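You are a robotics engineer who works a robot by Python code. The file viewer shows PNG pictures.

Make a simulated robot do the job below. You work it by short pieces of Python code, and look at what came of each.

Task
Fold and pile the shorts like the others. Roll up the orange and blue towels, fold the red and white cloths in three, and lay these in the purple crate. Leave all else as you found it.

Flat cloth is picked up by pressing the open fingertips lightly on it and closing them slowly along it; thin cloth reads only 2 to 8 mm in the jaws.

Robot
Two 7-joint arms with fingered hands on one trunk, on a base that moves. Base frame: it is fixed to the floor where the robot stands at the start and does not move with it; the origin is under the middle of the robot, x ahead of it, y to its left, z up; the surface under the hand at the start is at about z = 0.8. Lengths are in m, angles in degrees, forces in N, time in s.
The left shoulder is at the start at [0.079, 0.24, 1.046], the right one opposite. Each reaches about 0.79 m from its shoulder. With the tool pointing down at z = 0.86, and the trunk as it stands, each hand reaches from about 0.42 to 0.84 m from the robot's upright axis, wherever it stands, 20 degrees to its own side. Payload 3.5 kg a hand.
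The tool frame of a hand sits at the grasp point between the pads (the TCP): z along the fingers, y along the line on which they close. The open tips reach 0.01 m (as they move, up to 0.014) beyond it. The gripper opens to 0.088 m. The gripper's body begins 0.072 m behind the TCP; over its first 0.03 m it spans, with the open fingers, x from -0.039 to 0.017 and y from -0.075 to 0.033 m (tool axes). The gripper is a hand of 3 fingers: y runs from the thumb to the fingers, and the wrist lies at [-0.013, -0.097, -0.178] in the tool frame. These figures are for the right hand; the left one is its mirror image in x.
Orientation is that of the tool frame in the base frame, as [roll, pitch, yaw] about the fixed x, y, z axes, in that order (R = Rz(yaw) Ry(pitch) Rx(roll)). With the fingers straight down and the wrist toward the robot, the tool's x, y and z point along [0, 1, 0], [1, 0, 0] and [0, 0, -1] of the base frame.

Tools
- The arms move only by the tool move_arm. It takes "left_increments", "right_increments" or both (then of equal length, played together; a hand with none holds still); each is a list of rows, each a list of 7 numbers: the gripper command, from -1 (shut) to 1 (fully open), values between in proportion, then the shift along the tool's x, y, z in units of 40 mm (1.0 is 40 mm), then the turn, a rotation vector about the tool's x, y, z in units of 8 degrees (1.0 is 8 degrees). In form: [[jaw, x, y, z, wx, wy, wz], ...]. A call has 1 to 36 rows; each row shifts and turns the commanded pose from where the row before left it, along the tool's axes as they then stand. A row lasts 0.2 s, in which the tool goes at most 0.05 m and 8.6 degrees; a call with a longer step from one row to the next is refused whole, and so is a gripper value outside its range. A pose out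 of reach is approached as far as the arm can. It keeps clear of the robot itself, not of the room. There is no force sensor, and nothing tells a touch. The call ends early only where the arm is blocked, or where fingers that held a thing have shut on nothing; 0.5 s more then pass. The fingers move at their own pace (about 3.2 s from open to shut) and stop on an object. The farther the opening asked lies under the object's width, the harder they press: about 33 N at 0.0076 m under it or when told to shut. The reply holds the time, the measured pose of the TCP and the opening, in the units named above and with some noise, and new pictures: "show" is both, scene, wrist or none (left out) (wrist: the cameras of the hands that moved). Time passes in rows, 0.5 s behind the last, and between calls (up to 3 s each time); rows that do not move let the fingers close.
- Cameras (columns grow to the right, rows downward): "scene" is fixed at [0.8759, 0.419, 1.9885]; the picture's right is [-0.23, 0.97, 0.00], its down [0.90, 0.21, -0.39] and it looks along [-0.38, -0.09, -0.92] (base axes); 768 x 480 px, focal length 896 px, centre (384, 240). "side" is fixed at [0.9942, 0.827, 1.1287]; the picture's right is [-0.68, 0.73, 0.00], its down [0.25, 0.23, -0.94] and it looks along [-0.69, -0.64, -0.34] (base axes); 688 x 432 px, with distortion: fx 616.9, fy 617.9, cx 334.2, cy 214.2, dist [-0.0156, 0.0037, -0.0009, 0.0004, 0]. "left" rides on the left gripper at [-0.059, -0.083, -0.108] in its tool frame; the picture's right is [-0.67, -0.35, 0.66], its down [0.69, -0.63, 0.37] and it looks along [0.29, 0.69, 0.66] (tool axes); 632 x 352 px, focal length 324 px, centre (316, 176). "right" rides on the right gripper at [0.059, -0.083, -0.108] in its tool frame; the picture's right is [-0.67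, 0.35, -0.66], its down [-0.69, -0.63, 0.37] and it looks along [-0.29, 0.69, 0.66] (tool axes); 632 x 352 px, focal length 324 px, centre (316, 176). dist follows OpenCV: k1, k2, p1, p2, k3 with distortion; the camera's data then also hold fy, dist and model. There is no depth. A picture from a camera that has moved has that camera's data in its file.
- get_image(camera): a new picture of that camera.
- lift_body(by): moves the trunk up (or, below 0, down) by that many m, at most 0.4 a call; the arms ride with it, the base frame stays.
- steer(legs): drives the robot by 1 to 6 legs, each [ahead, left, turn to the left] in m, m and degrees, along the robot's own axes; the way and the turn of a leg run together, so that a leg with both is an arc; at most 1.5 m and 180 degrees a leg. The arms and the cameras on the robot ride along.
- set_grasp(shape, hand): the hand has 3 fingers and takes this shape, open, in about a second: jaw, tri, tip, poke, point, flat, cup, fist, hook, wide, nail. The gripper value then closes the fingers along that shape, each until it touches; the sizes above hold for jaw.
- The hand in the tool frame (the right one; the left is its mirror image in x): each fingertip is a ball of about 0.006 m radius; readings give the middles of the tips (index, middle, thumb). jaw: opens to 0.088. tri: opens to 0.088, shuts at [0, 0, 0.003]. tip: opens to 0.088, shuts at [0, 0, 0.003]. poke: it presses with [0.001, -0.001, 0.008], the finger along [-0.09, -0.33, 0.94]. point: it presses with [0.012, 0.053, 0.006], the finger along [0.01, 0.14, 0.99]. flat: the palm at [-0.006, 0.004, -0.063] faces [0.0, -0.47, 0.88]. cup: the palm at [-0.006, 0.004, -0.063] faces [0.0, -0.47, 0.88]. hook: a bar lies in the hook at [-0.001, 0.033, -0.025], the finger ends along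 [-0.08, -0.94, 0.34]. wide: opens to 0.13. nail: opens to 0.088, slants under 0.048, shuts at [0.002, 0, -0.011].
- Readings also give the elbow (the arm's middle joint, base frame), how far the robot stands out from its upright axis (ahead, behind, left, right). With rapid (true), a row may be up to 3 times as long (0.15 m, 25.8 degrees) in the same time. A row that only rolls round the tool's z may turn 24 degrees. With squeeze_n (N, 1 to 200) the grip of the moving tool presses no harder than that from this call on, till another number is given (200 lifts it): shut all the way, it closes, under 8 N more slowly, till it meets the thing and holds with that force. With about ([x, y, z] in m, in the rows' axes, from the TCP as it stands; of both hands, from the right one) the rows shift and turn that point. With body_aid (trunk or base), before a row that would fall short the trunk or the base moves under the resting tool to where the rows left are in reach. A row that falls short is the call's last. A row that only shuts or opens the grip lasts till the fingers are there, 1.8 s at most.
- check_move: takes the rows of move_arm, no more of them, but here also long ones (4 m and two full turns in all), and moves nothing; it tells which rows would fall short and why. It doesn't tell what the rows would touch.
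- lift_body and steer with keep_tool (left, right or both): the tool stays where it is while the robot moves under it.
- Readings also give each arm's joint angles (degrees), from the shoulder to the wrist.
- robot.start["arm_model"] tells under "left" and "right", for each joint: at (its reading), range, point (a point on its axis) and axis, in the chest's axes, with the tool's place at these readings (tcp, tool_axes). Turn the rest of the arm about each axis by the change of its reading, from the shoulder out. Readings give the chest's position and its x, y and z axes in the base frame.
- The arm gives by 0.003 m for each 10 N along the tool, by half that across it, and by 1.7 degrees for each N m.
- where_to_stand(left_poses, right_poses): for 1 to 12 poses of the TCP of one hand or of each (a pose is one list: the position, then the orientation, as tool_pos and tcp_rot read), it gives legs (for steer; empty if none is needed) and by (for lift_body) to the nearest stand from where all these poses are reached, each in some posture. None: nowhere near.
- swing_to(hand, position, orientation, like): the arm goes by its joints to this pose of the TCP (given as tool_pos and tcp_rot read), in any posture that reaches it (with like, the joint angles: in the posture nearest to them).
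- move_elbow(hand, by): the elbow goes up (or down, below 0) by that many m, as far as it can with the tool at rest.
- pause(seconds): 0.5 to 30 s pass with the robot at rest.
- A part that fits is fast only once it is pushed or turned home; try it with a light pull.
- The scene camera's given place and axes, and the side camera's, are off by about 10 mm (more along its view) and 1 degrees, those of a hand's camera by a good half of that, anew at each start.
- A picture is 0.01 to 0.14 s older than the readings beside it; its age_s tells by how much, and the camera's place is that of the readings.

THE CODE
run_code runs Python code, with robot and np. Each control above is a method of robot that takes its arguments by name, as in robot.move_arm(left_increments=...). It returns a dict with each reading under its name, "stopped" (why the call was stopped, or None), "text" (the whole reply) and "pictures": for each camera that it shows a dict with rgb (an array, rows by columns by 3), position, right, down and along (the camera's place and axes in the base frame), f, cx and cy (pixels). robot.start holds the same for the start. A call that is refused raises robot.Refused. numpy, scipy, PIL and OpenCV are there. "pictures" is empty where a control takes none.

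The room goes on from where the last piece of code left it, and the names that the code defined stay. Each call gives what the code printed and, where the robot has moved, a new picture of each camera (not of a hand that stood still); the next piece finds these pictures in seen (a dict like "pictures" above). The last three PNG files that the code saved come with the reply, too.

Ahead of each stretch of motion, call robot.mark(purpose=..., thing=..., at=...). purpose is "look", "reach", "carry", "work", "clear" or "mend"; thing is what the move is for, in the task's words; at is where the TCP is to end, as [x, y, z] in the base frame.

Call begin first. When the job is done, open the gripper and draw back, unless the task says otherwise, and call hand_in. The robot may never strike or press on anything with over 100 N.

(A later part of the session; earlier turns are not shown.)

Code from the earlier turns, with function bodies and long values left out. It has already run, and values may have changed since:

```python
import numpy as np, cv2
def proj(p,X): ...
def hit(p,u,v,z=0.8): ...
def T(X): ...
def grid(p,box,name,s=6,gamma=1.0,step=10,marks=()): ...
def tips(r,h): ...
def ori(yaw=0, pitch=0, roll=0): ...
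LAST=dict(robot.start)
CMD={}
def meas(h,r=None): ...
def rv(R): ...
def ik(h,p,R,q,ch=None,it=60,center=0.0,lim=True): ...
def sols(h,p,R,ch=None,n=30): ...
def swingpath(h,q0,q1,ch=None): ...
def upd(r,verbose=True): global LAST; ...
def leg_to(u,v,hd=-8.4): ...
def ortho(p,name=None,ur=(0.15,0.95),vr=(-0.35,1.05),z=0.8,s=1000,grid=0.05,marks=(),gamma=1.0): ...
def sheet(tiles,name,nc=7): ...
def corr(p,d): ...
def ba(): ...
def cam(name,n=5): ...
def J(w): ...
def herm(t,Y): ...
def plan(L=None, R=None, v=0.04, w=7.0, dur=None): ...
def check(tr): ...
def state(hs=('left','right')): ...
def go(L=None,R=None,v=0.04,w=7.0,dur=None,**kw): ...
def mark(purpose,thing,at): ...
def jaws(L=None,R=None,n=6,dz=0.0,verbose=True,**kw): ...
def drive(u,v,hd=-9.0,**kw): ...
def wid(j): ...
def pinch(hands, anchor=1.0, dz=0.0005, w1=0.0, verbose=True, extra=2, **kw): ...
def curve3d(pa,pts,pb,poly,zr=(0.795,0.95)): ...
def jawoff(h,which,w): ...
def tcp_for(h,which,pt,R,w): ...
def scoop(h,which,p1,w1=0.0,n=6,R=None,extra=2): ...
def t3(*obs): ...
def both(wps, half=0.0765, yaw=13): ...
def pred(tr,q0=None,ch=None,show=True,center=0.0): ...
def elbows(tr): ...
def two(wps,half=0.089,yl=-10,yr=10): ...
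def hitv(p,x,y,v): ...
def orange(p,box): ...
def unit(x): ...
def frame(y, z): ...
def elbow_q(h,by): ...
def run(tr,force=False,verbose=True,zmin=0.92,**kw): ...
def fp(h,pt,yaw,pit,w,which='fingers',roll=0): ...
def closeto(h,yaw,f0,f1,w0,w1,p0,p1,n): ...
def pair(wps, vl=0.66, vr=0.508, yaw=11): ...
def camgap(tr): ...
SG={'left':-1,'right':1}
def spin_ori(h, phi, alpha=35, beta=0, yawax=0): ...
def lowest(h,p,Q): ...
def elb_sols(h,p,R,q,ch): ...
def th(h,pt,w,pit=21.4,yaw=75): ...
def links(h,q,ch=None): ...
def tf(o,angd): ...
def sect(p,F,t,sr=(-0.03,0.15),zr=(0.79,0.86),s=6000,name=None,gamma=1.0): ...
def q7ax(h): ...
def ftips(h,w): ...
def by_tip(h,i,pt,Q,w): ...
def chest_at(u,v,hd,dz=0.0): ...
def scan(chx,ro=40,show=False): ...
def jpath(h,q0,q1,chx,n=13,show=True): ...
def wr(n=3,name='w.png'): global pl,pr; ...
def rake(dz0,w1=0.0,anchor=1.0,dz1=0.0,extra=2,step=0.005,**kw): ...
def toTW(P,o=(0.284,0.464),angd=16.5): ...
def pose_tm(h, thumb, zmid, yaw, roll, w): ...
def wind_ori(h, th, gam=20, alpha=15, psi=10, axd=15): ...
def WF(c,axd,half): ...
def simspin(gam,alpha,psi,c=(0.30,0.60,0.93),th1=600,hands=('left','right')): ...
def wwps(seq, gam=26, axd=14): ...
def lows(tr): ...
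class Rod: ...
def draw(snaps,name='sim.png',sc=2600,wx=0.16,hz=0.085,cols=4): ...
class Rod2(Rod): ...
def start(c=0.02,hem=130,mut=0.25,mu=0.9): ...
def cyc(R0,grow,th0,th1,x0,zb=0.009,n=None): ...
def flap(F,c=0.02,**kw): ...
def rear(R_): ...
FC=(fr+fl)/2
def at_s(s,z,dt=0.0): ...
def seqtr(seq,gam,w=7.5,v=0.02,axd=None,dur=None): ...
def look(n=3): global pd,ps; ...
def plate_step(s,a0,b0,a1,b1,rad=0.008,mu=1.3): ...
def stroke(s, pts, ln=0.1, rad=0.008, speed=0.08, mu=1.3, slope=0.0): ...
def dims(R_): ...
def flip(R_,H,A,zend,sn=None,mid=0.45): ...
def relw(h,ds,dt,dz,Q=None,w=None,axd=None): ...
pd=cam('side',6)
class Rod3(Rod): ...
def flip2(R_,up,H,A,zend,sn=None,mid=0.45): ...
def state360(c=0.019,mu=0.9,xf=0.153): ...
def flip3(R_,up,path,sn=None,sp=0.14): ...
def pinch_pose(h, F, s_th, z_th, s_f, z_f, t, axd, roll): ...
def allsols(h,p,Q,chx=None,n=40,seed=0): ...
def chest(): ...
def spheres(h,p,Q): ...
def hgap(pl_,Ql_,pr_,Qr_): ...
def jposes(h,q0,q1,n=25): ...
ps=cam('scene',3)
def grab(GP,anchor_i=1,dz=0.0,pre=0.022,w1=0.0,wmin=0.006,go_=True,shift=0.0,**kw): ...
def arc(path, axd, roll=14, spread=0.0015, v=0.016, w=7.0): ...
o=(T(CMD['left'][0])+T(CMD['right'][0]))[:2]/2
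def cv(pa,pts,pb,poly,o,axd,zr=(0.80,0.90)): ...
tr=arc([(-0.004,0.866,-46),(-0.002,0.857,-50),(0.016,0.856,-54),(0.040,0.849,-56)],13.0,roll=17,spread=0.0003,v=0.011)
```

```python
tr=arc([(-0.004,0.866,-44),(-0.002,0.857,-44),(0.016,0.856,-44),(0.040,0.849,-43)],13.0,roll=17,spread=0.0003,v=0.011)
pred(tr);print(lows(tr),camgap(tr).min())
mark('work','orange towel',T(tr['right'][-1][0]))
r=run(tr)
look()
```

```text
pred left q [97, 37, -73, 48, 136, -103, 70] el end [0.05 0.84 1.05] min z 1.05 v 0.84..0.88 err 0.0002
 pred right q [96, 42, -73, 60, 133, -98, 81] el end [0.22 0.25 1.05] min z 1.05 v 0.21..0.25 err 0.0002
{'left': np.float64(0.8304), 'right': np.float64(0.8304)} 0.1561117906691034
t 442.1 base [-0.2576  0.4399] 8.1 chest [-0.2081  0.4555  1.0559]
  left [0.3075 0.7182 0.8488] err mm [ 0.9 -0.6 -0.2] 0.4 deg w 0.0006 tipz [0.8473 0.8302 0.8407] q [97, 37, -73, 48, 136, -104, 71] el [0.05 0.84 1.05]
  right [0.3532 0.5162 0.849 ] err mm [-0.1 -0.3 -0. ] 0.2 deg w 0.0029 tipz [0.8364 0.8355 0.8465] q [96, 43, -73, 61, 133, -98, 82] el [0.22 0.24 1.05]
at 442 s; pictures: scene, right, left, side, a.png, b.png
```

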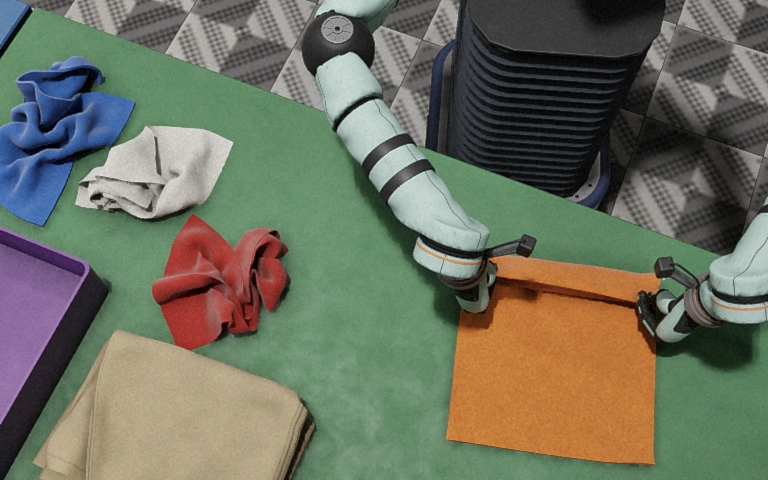

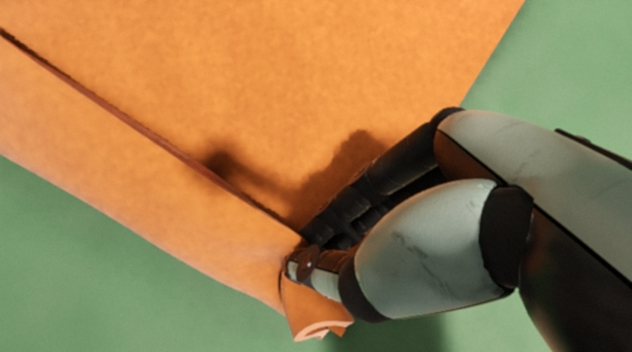

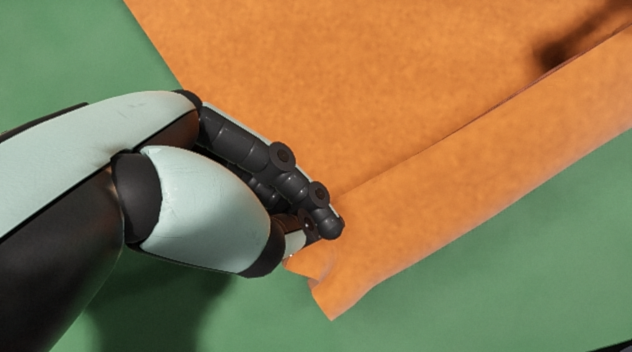

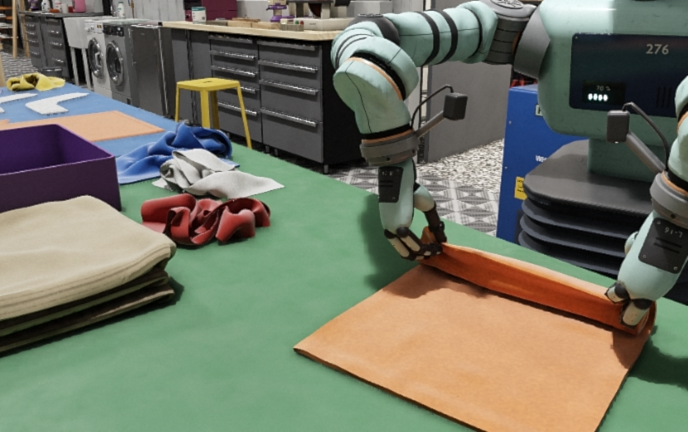

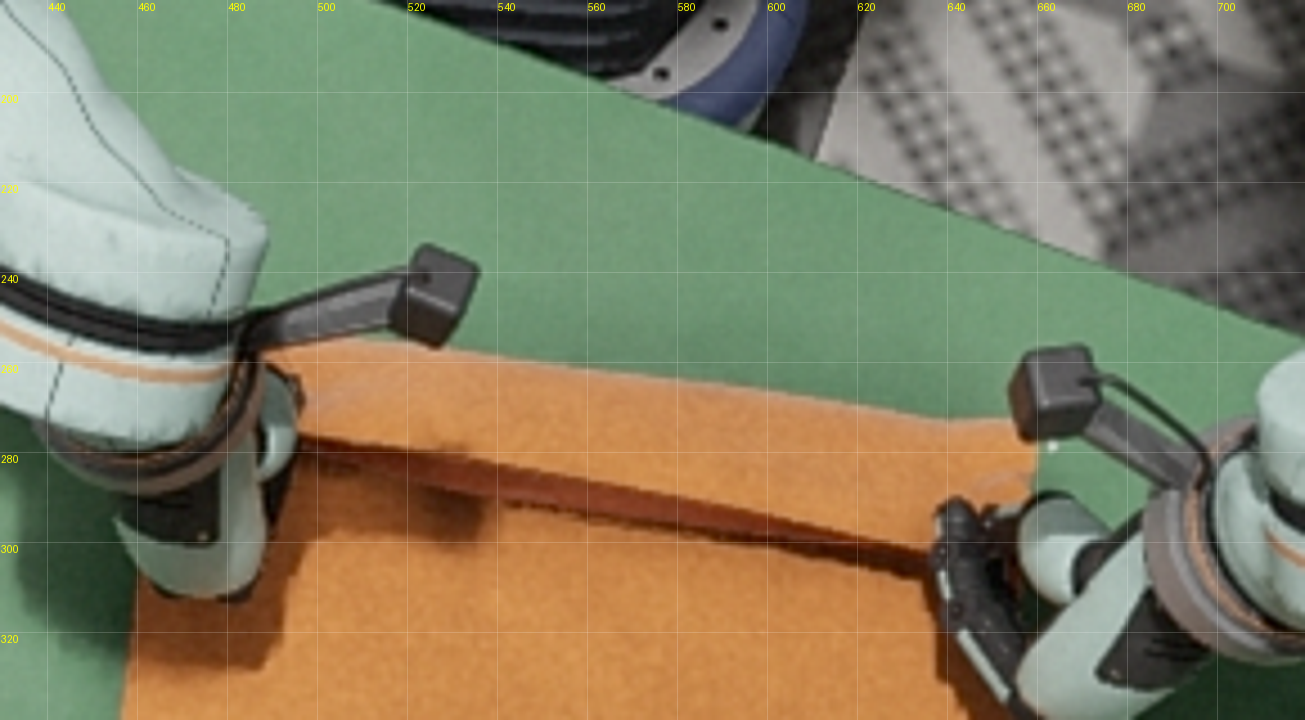

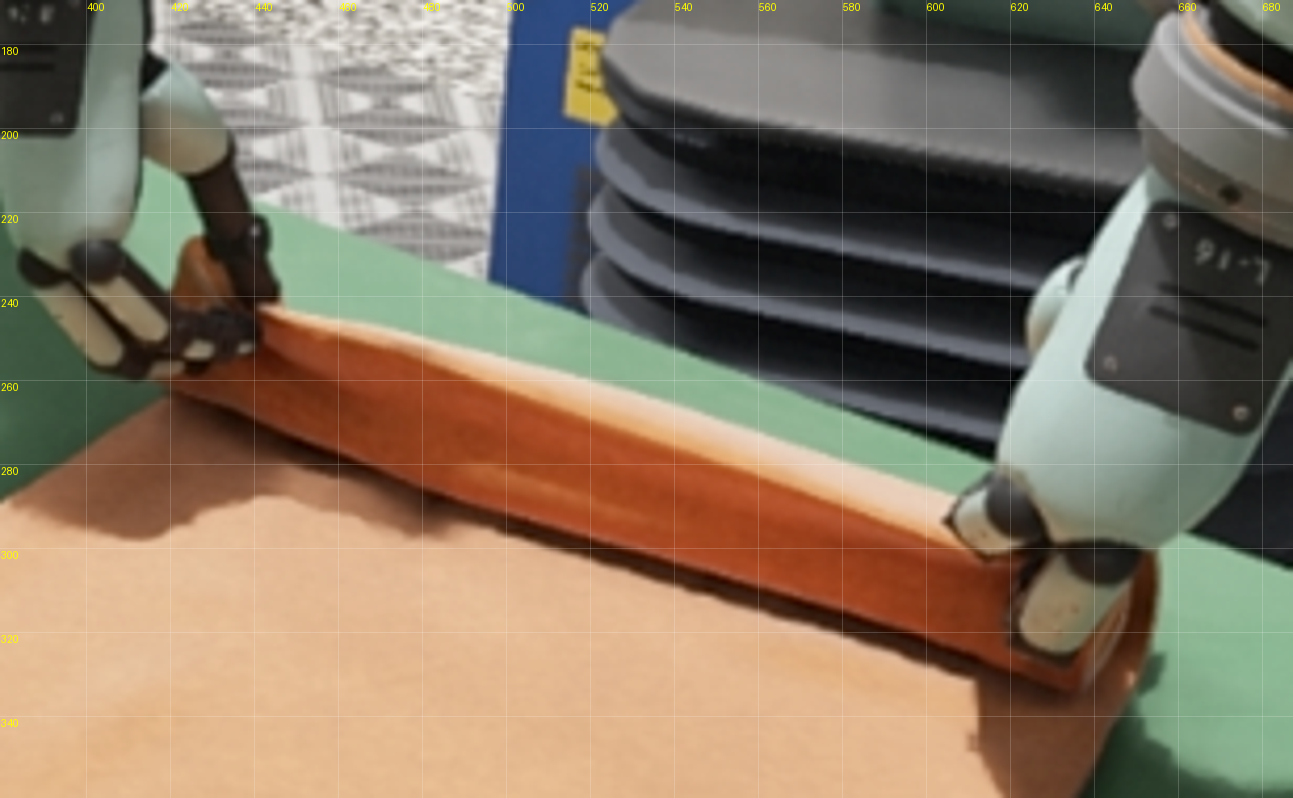

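```python
tr=arc([(0.017,0.844,-40),(0.030,0.834,-37),(0.035,0.827,-35)],13.0,roll=17,spread=0.0,v=0.011)
pred(tr);print(lows(tr),camgap(tr).min())
mark('work','orange towel',T(tr['right'][-1][0]))
r=run(tr)
look()
```

```text
pred left q [96, 33, -72, 42, 127, -93, 61] el end [0.06 0.82 1.04] min z 1.04 v 0.82..0.83 err 0.0003
 pred right q [94, 39, -72, 55, 123, -90, 74] el end [0.22 0.26 1.04] min z 1.04 v 0.25..0.26 err 0.0003
{'left': np.float64(0.8114), 'right': np.float64(0.8114)} 0.156263702346813
t 443.5 base [-0.2576  0.4399] 8.1 chest [-0.208   0.4557  1.0559]
  left [0.3411 0.7261 0.8268] err mm [ 0.4 -0.5 -0.2] 0.5 deg w 0.0006 tipz [0.8251 0.8087 0.8199] q [96, 33, -72, 43, 127, -94, 62] el [0.05 0.82 1.04]
  right [0.3876 0.5243 0.8274] err mm [ 0.2 -0.   0.4] 0.2 deg w 0.0026 tipz [0.8155 0.8141 0.8241] q [94, 40, -72, 57, 123, -90, 75] el [0.22 0.26 1.04]
at 444 s; pictures: scene, right, left, side, a.png, b.png
```

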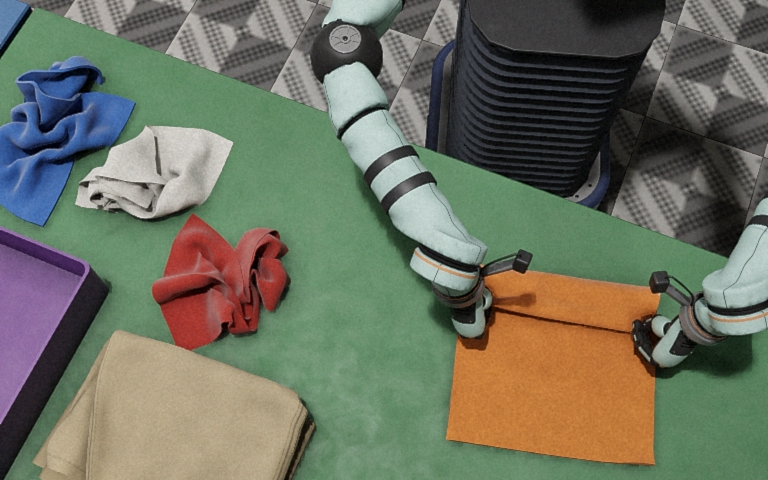

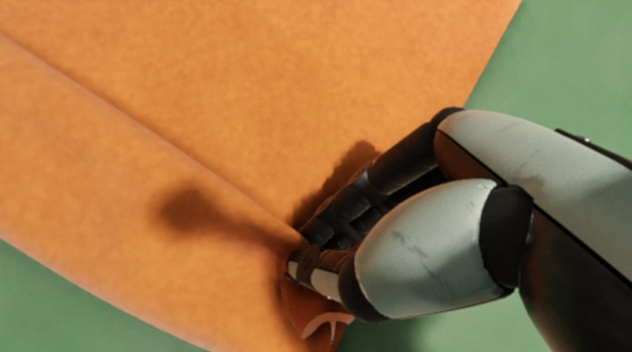

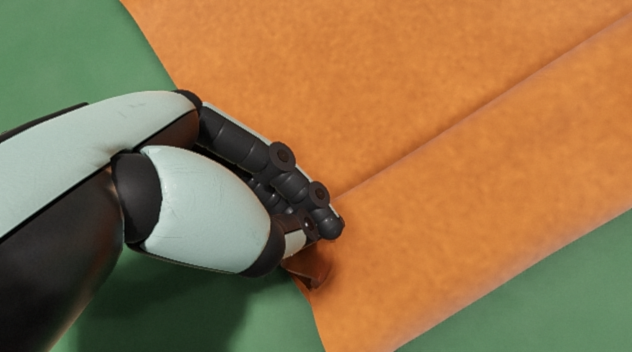

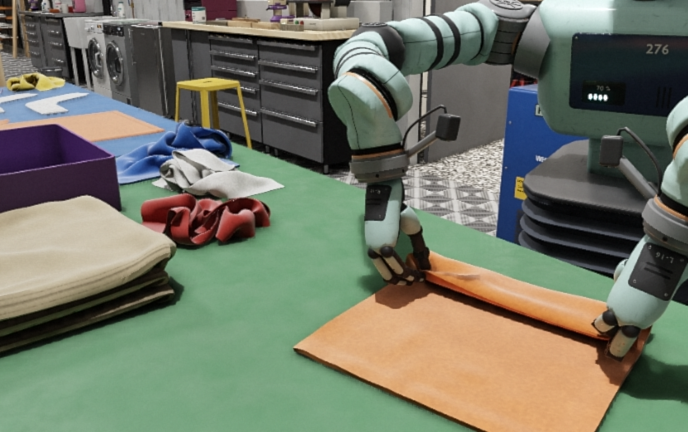

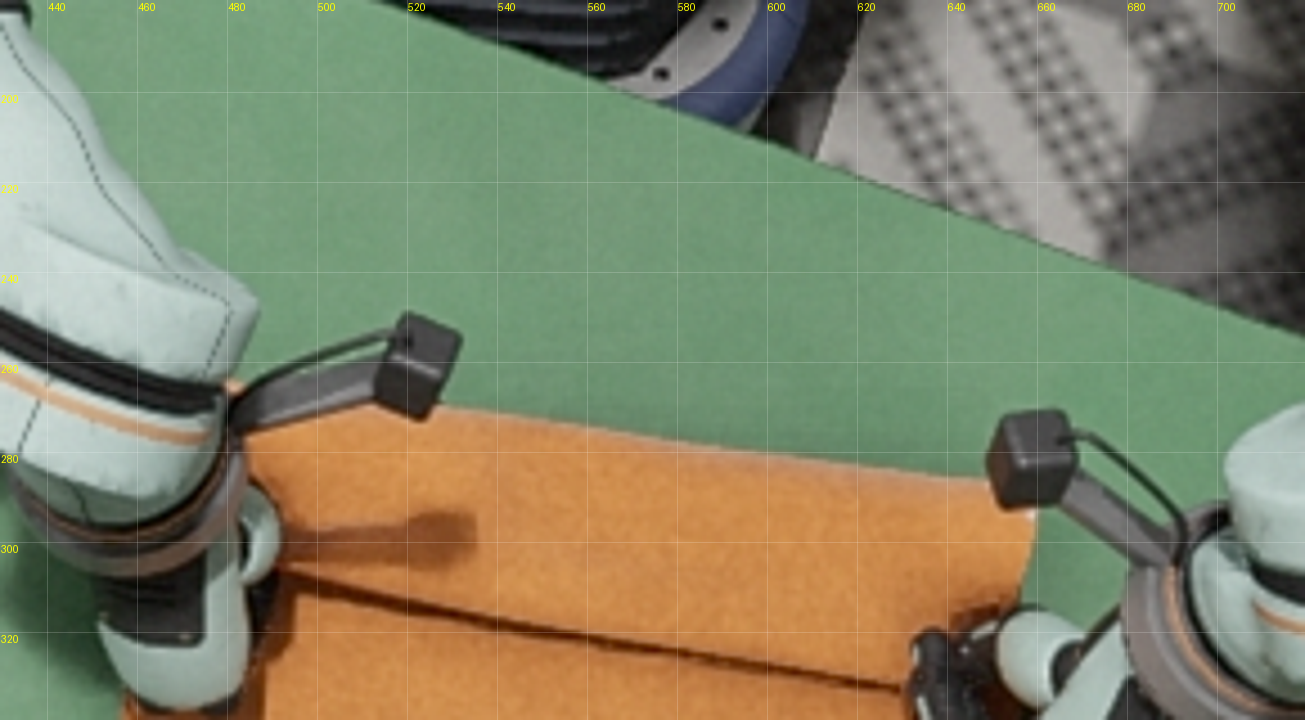

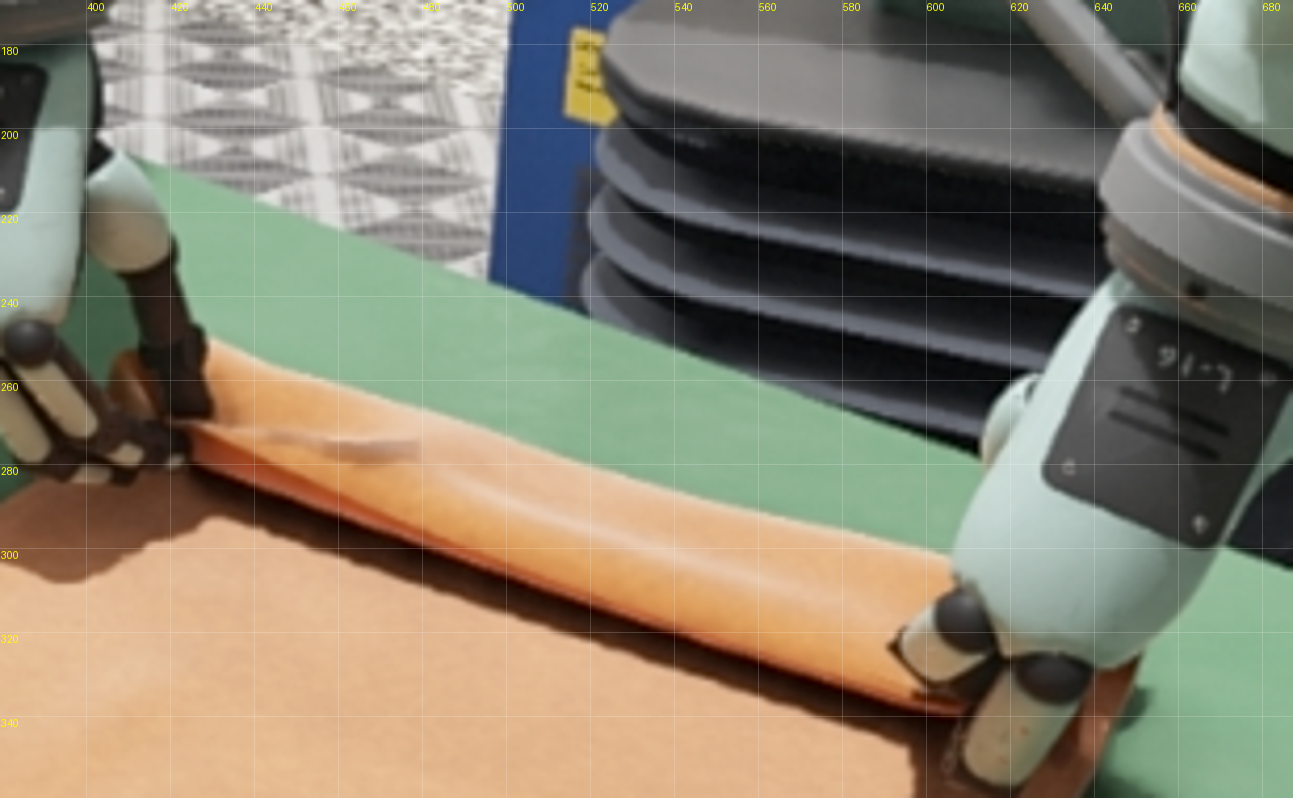

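```python
AX=13.0
tr=plan(L=[relw('left',0.005,0.0,0.006,None,0.024),relw('left',0.002,0.002,0.028,ori(AX,-20,-15),0.034),relw('left',-0.045,0.002,0.052,ori(AX,10,-12),0.034)],
        R=[relw('right',0.005,0.0,0.006,None,0.024),relw('right',0.002,0.002,0.028,ori(AX,-20,15),0.034),relw('right',-0.045,0.002,0.052,ori(AX,10,12),0.034)],v=0.02,dur=[5,2,3])
pred(tr)
mark('clear','orange towel',T(tr['right'][-1][0]))
r=run(tr)
look();ortho(ps,'c.png',(0.22,0.60),(0.44,0.82),0.815,2800,grid=0.02)
```

```text
pred left q [92, 63, -76, 110, 63, -66, 102] el end [-0.04  0.94  1.07] min z 1.04 v 0.81..0.94 err 0.0003
 pred right q [94, 61, -77, 114, 64, -77, 116] el end [0.2  0.15 1.07] min z 1.04 v 0.15..0.26 err 0.0003
t 447.8 base [-0.2576  0.4399] 8.1 chest [-0.2084  0.4556  1.0547]
  left [0.2958 0.7179 0.879 ] err mm [-0.6 -0.6 -0. ] 0.4 deg w 0.0342 tipz [0.8752 0.8716 0.8666] q [92, 63, -76, 111, 64, -67, 102] el [-0.04  0.94  1.07]
  right [0.3438 0.5127 0.8791] err mm [-0.2  0.4  0.1] 0.0 deg w 0.0339 tipz [0.8748 0.872  0.867 ] q [94, 61, -77, 114, 64, -78, 116] el [0.2  0.15 1.07]
at 448 s; pictures: scene, right, left, side, a.png, b.png, c.png
```

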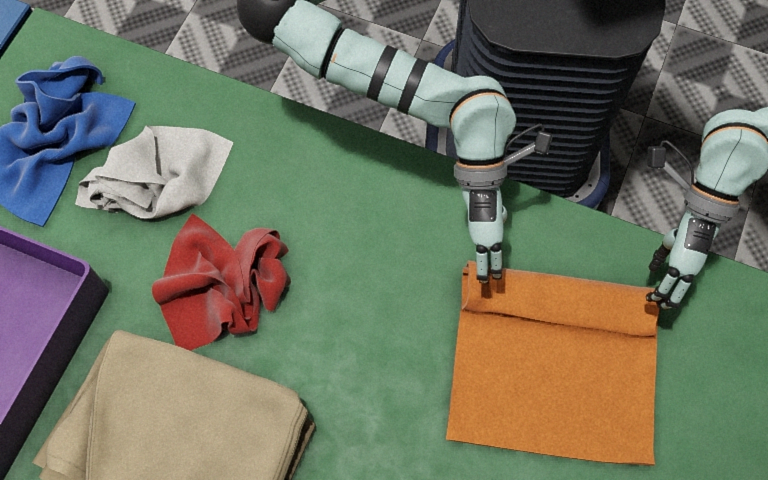

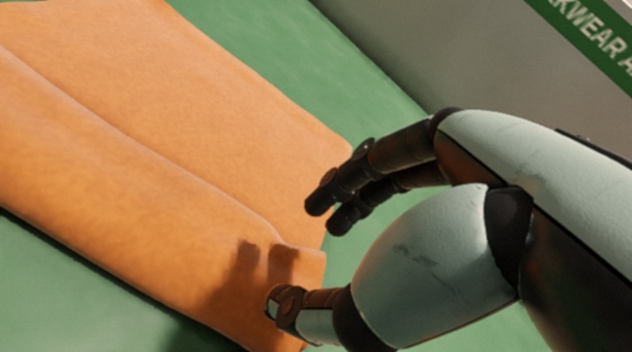

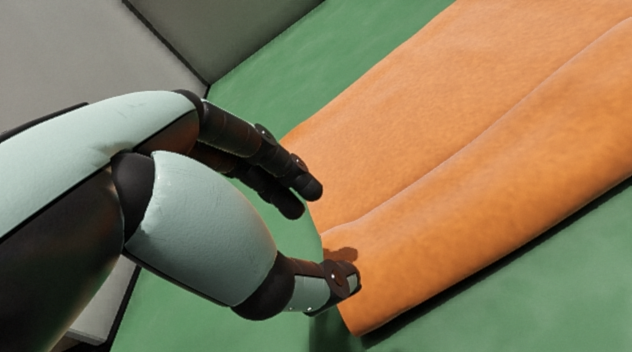

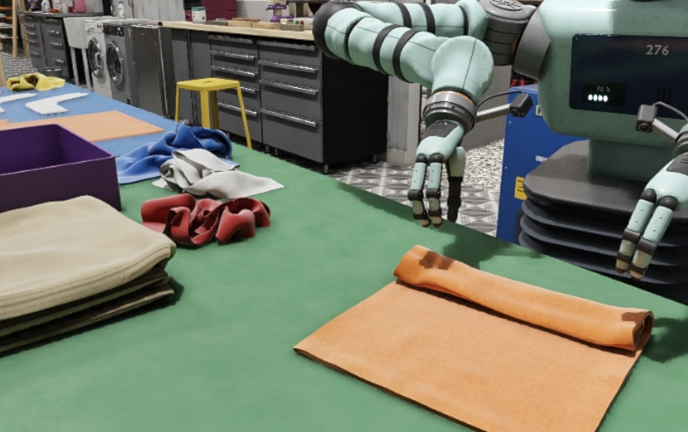

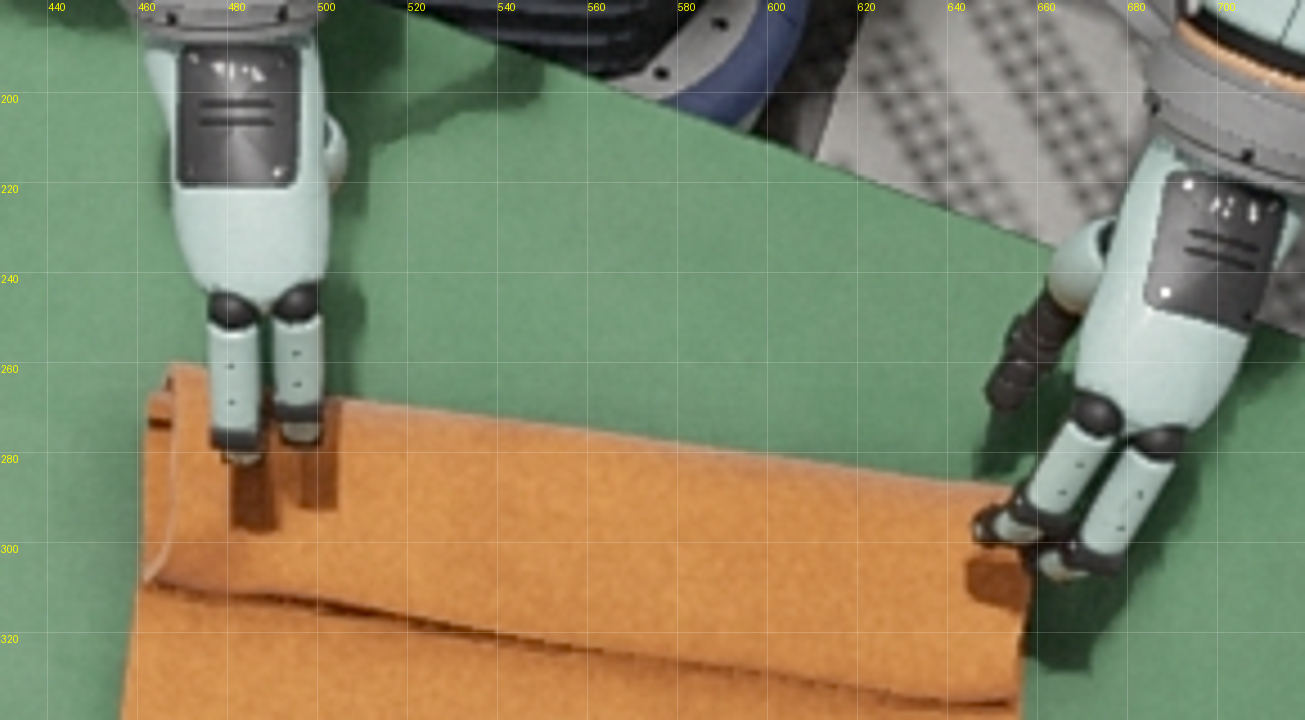

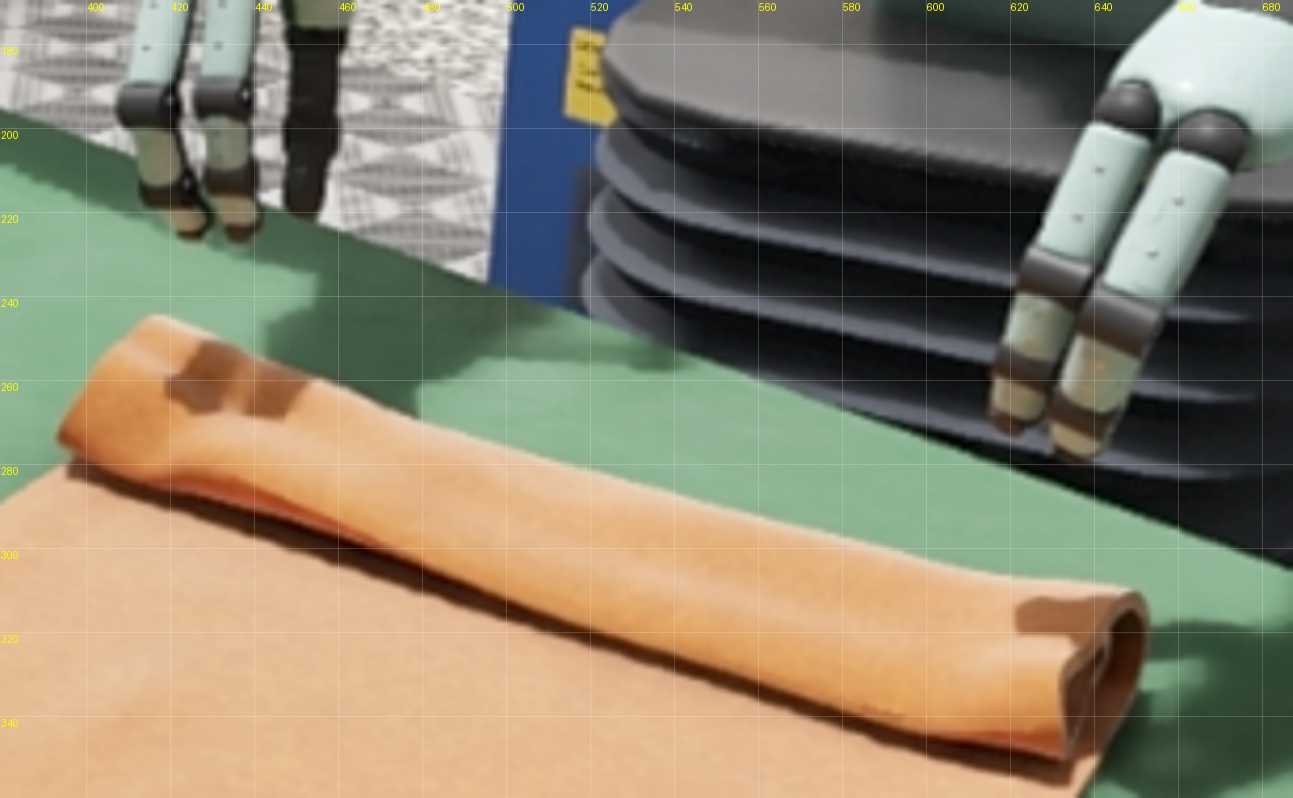

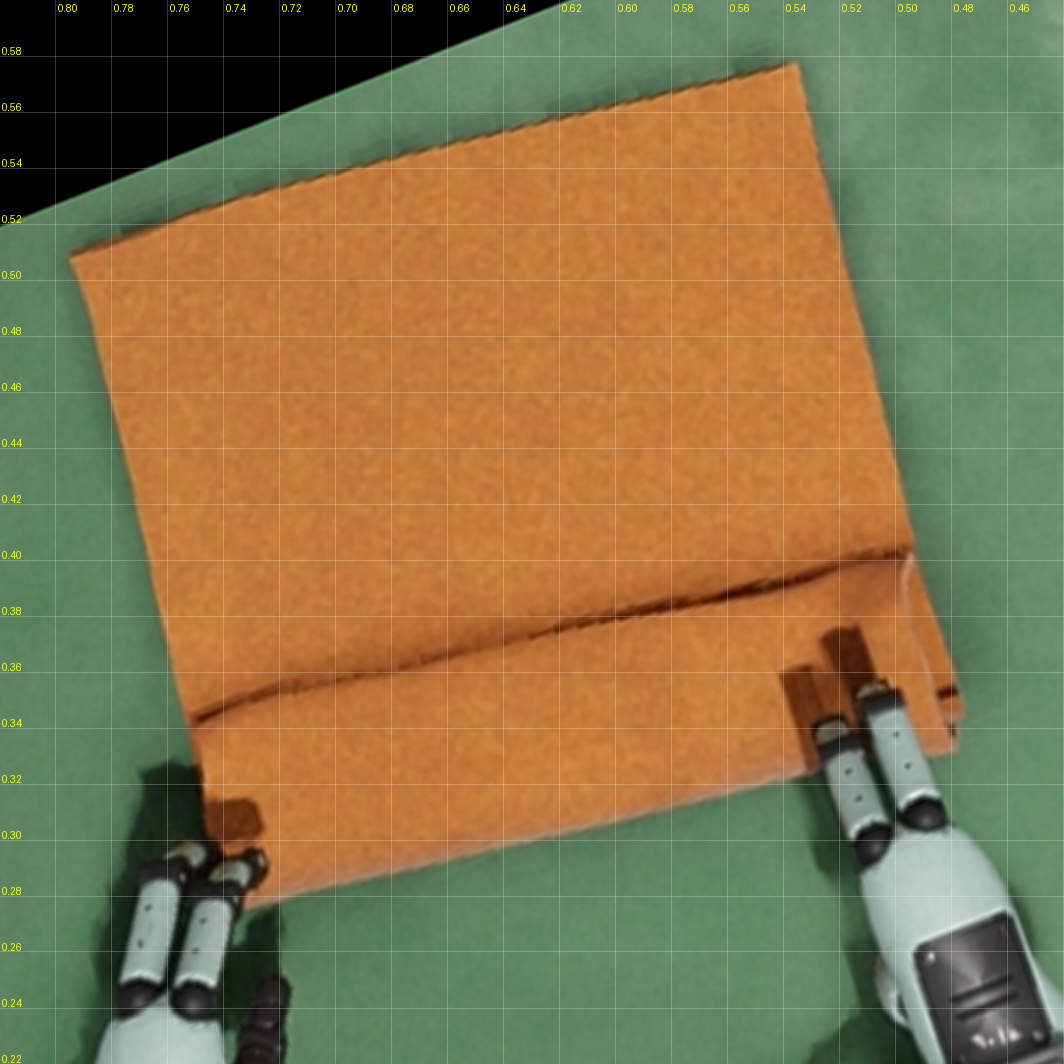

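```python
FR=tf((0.303,0.6075),12.6)
GP={h:pinch_pose(h,FR,-0.011,0.8150,0.038,0.8265,-SG[h]*0.098,12.8,10) for h in ('left','right')}
mark('reach','orange towel',T(GP['right'][0]))
drive(-0.165,0.472,6.0,keep_tool='both')
tr=grab(GP,go_=False)
print(check(tr)[:300])
```

```text
t 450.6 base [-0.1672  0.4721] 6.5 chest [-0.116   0.4863  1.0565]
  left [0.2965 0.7186 0.8791] err mm [0. 0. 0.] 0.0 deg w 0.0342 tipz [0.8754 0.8718 0.8666] q [90, 71, -76, 135, 61, -81, 122] el [0.03 0.99 1.08]
  right [0.3446 0.5132 0.8795] err mm [0. 0. 0.] 0.0 deg w 0.0339 tipz [0.8754 0.8725 0.8673] q [93, 64, -78, 134, 64, -92, 133] el [0.28 0.16 1.08]
 pred left q [82, 64, -81, 131, 44, -84, 128] el end [0.05 0.98 1.03] min z 1.03 v 0.98..0.99 err 0.0003
 pred right q [87, 58, -84, 131, 49, -95, 138] el end [0.29 0.17 1.03] min z 1.03 v 0.16..0.17 err 0.0003
{'left': np.float64(0.8131), 'right': np.float64(0.8131)} 0.114
every row is in reach
at 451 s; pictures: scene, side
```

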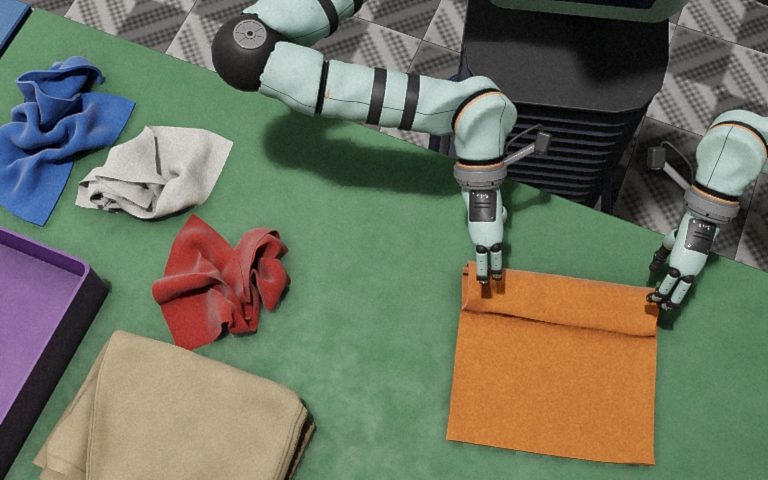

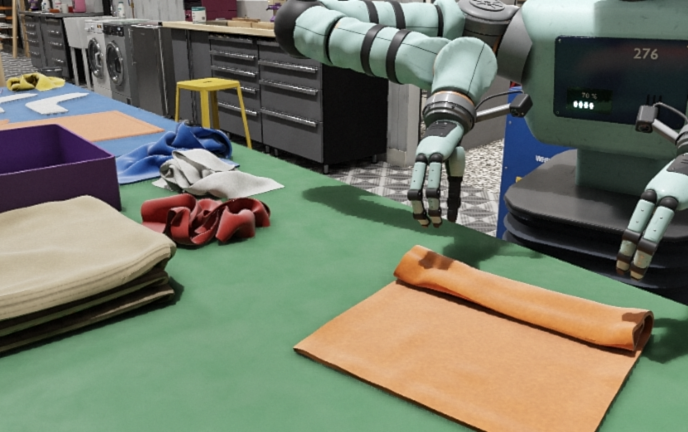

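```python
mark('work','orange towel',T(GP['right'][0]))
r=grab(GP,dz=-0.002,squeeze_n=12)
def look(n=3,b1=(430,230,720,400),b2=(340,200,688,400)):
    global ps,pd
    ps=cam('scene',n);pd=cam('side',n)
    grid(ps,b1,'a.png',s=4.0,gamma=0.8,step=20)
    grid(pd,b2,'b.png',s=3.6,gamma=0.8,step=20)
look()
```

```text
pred left q [82, 64, -81, 131, 43, -84, 128] el end [0.05 0.98 1.03] min z 1.03 v 0.98..0.99 err 0.0003
 pred right q [87, 58, -84, 131, 49, -95, 138] el end [0.29 0.17 1.03] min z 1.03 v 0.16..0.17 err 0.0003
{'left': np.float64(0.8131), 'right': np.float64(0.8131)} 0.114
t 455.6 base [-0.1673  0.4721] 6.5 chest [-0.1164  0.4862  1.0573]
  left [0.3091 0.7095 0.8264] err mm [ 0.1 -0.3  0. ] 0.2 deg w 0.0115 tipz [0.8206 0.8196 0.8173] q [81, 64, -79, 132, 44, -86, 128] el [0.05 0.98 1.03]
  right [0.3518 0.5181 0.8266] err mm [-0.1  0.3  0.2] 0.1 deg w 0.0131 tipz [0.8218 0.8207 0.8168] q [86, 58, -84, 132, 48, -96, 138] el [0.28 0.17 1.03]
at 456 s; pictures: scene, right, left, side, a.png, b.png
```

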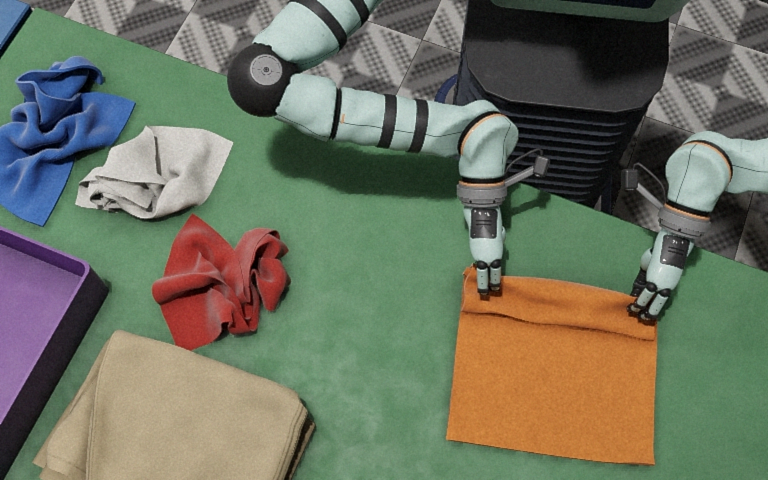

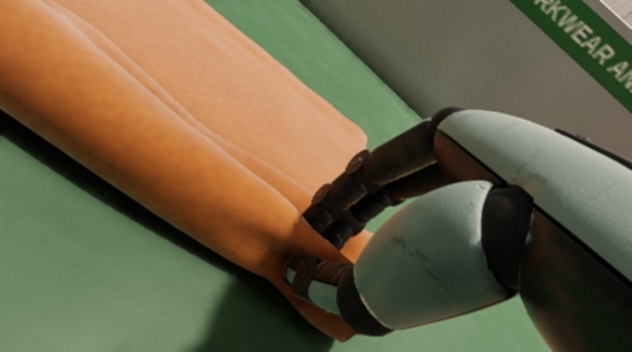

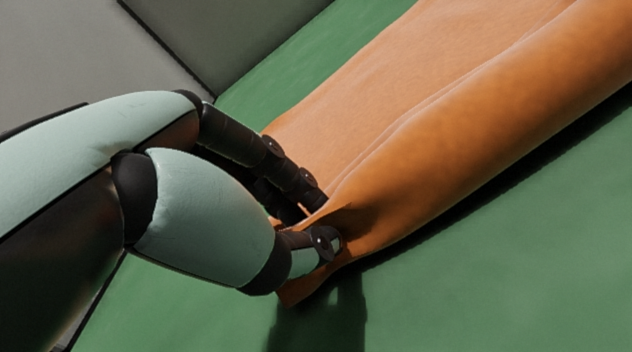

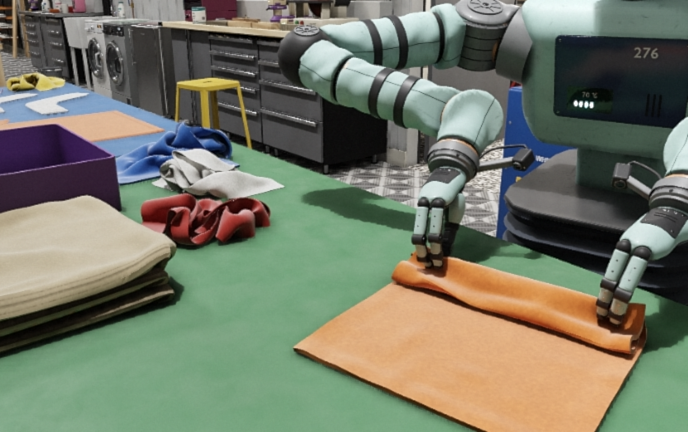

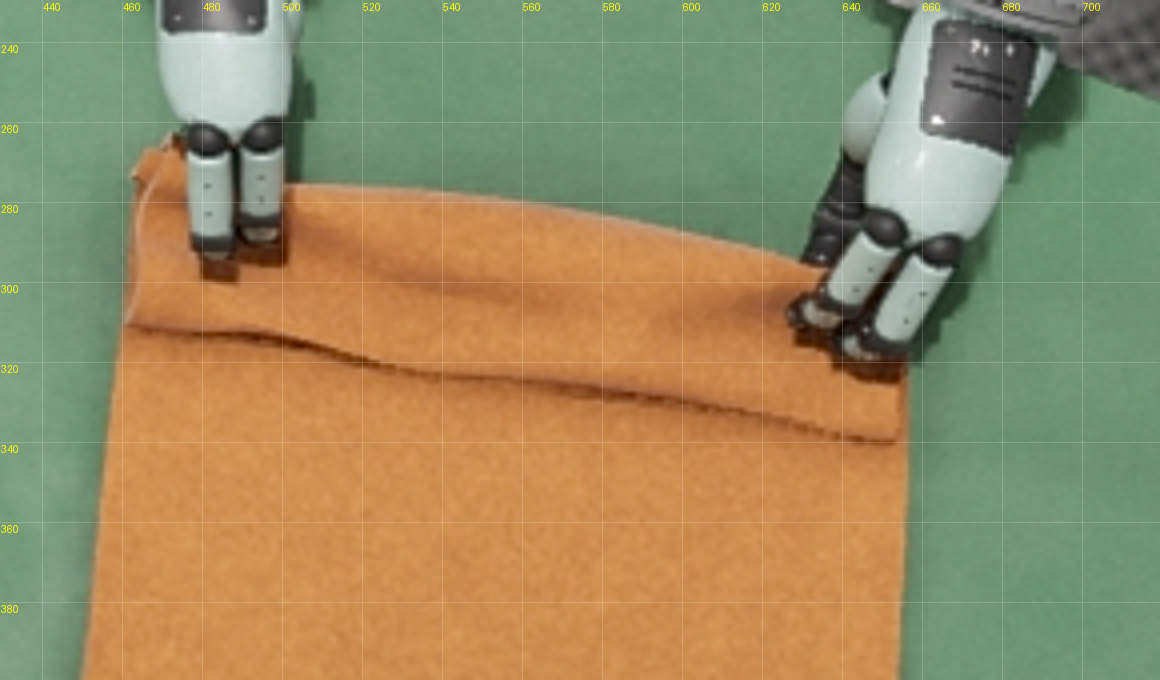

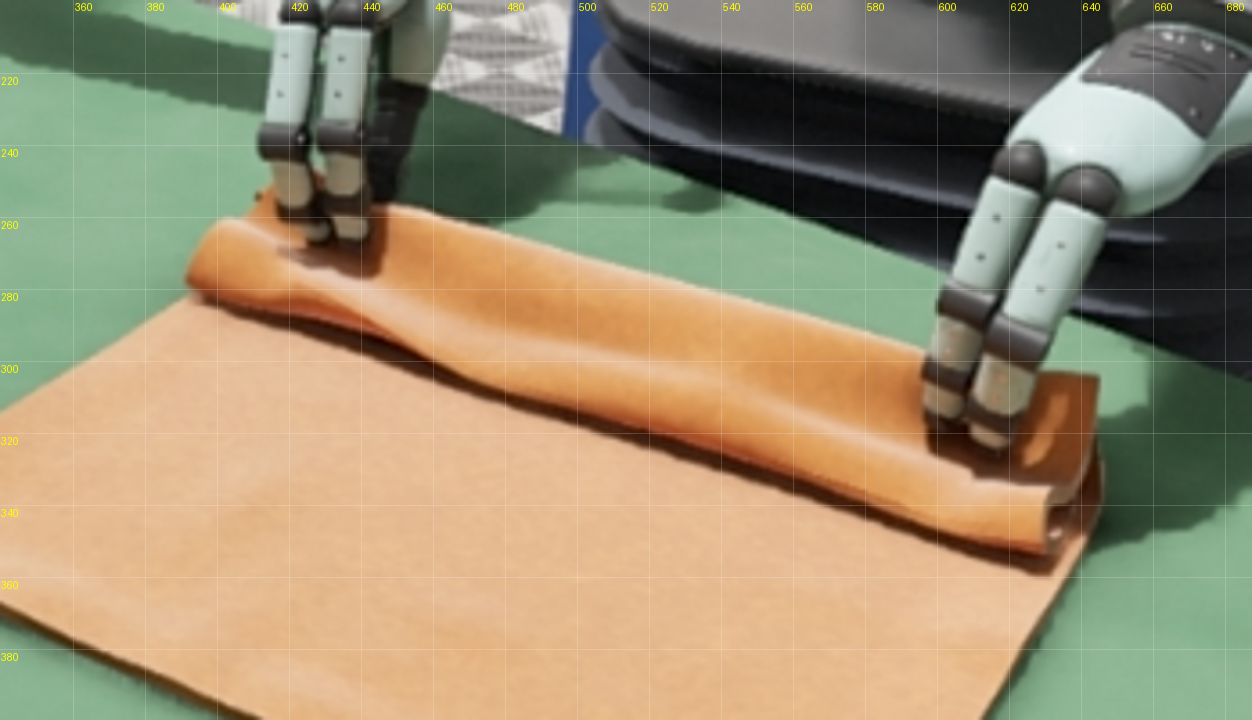

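```python
tr=arc([(0.002,0.848,4),(0.018,0.866,-14),(0.040,0.866,-32),(0.060,0.860,-44)],13.3,roll=14,spread=0.001,v=0.013)
pred(tr);print(lows(tr),camgap(tr).min())
mark('work','orange towel',T(tr['right'][-1][0]))
r=run(tr)
look()
```

```text
pred left q [100, 46, -82, 67, 139, -97, 77] el end [0.13 0.89 1.08] min z 1.04 v 0.89..0.98 err 0.0001
 pred right q [101, 45, -82, 69, 137, -95, 83] el end [0.3  0.26 1.08] min z 1.04 v 0.16..0.26 err 0.0001
{'left': np.float64(0.8223), 'right': np.float64(0.8223)} 0.1194662279953733
t 458.1 base [-0.1673  0.4721] 6.5 chest [-0.1144  0.4866  1.0558]
  left [0.3667 0.7234 0.8603] err mm [ 0.7 -0.9  0.3] 0.3 deg w 0.0112 tipz [0.8461 0.8439 0.8603] q [101, 46, -81, 69, 139, -98, 79] el [0.13 0.9  1.08]
  right [0.4111 0.5315 0.8601] err mm [-0.6  0.6  0.1] 0.5 deg w 0.0125 tipz [0.8469 0.8442 0.8584] q [100, 46, -79, 71, 137, -96, 84] el [0.3  0.25 1.08]
at 459 s; pictures: scene, right, left, side, a.png, b.png
```

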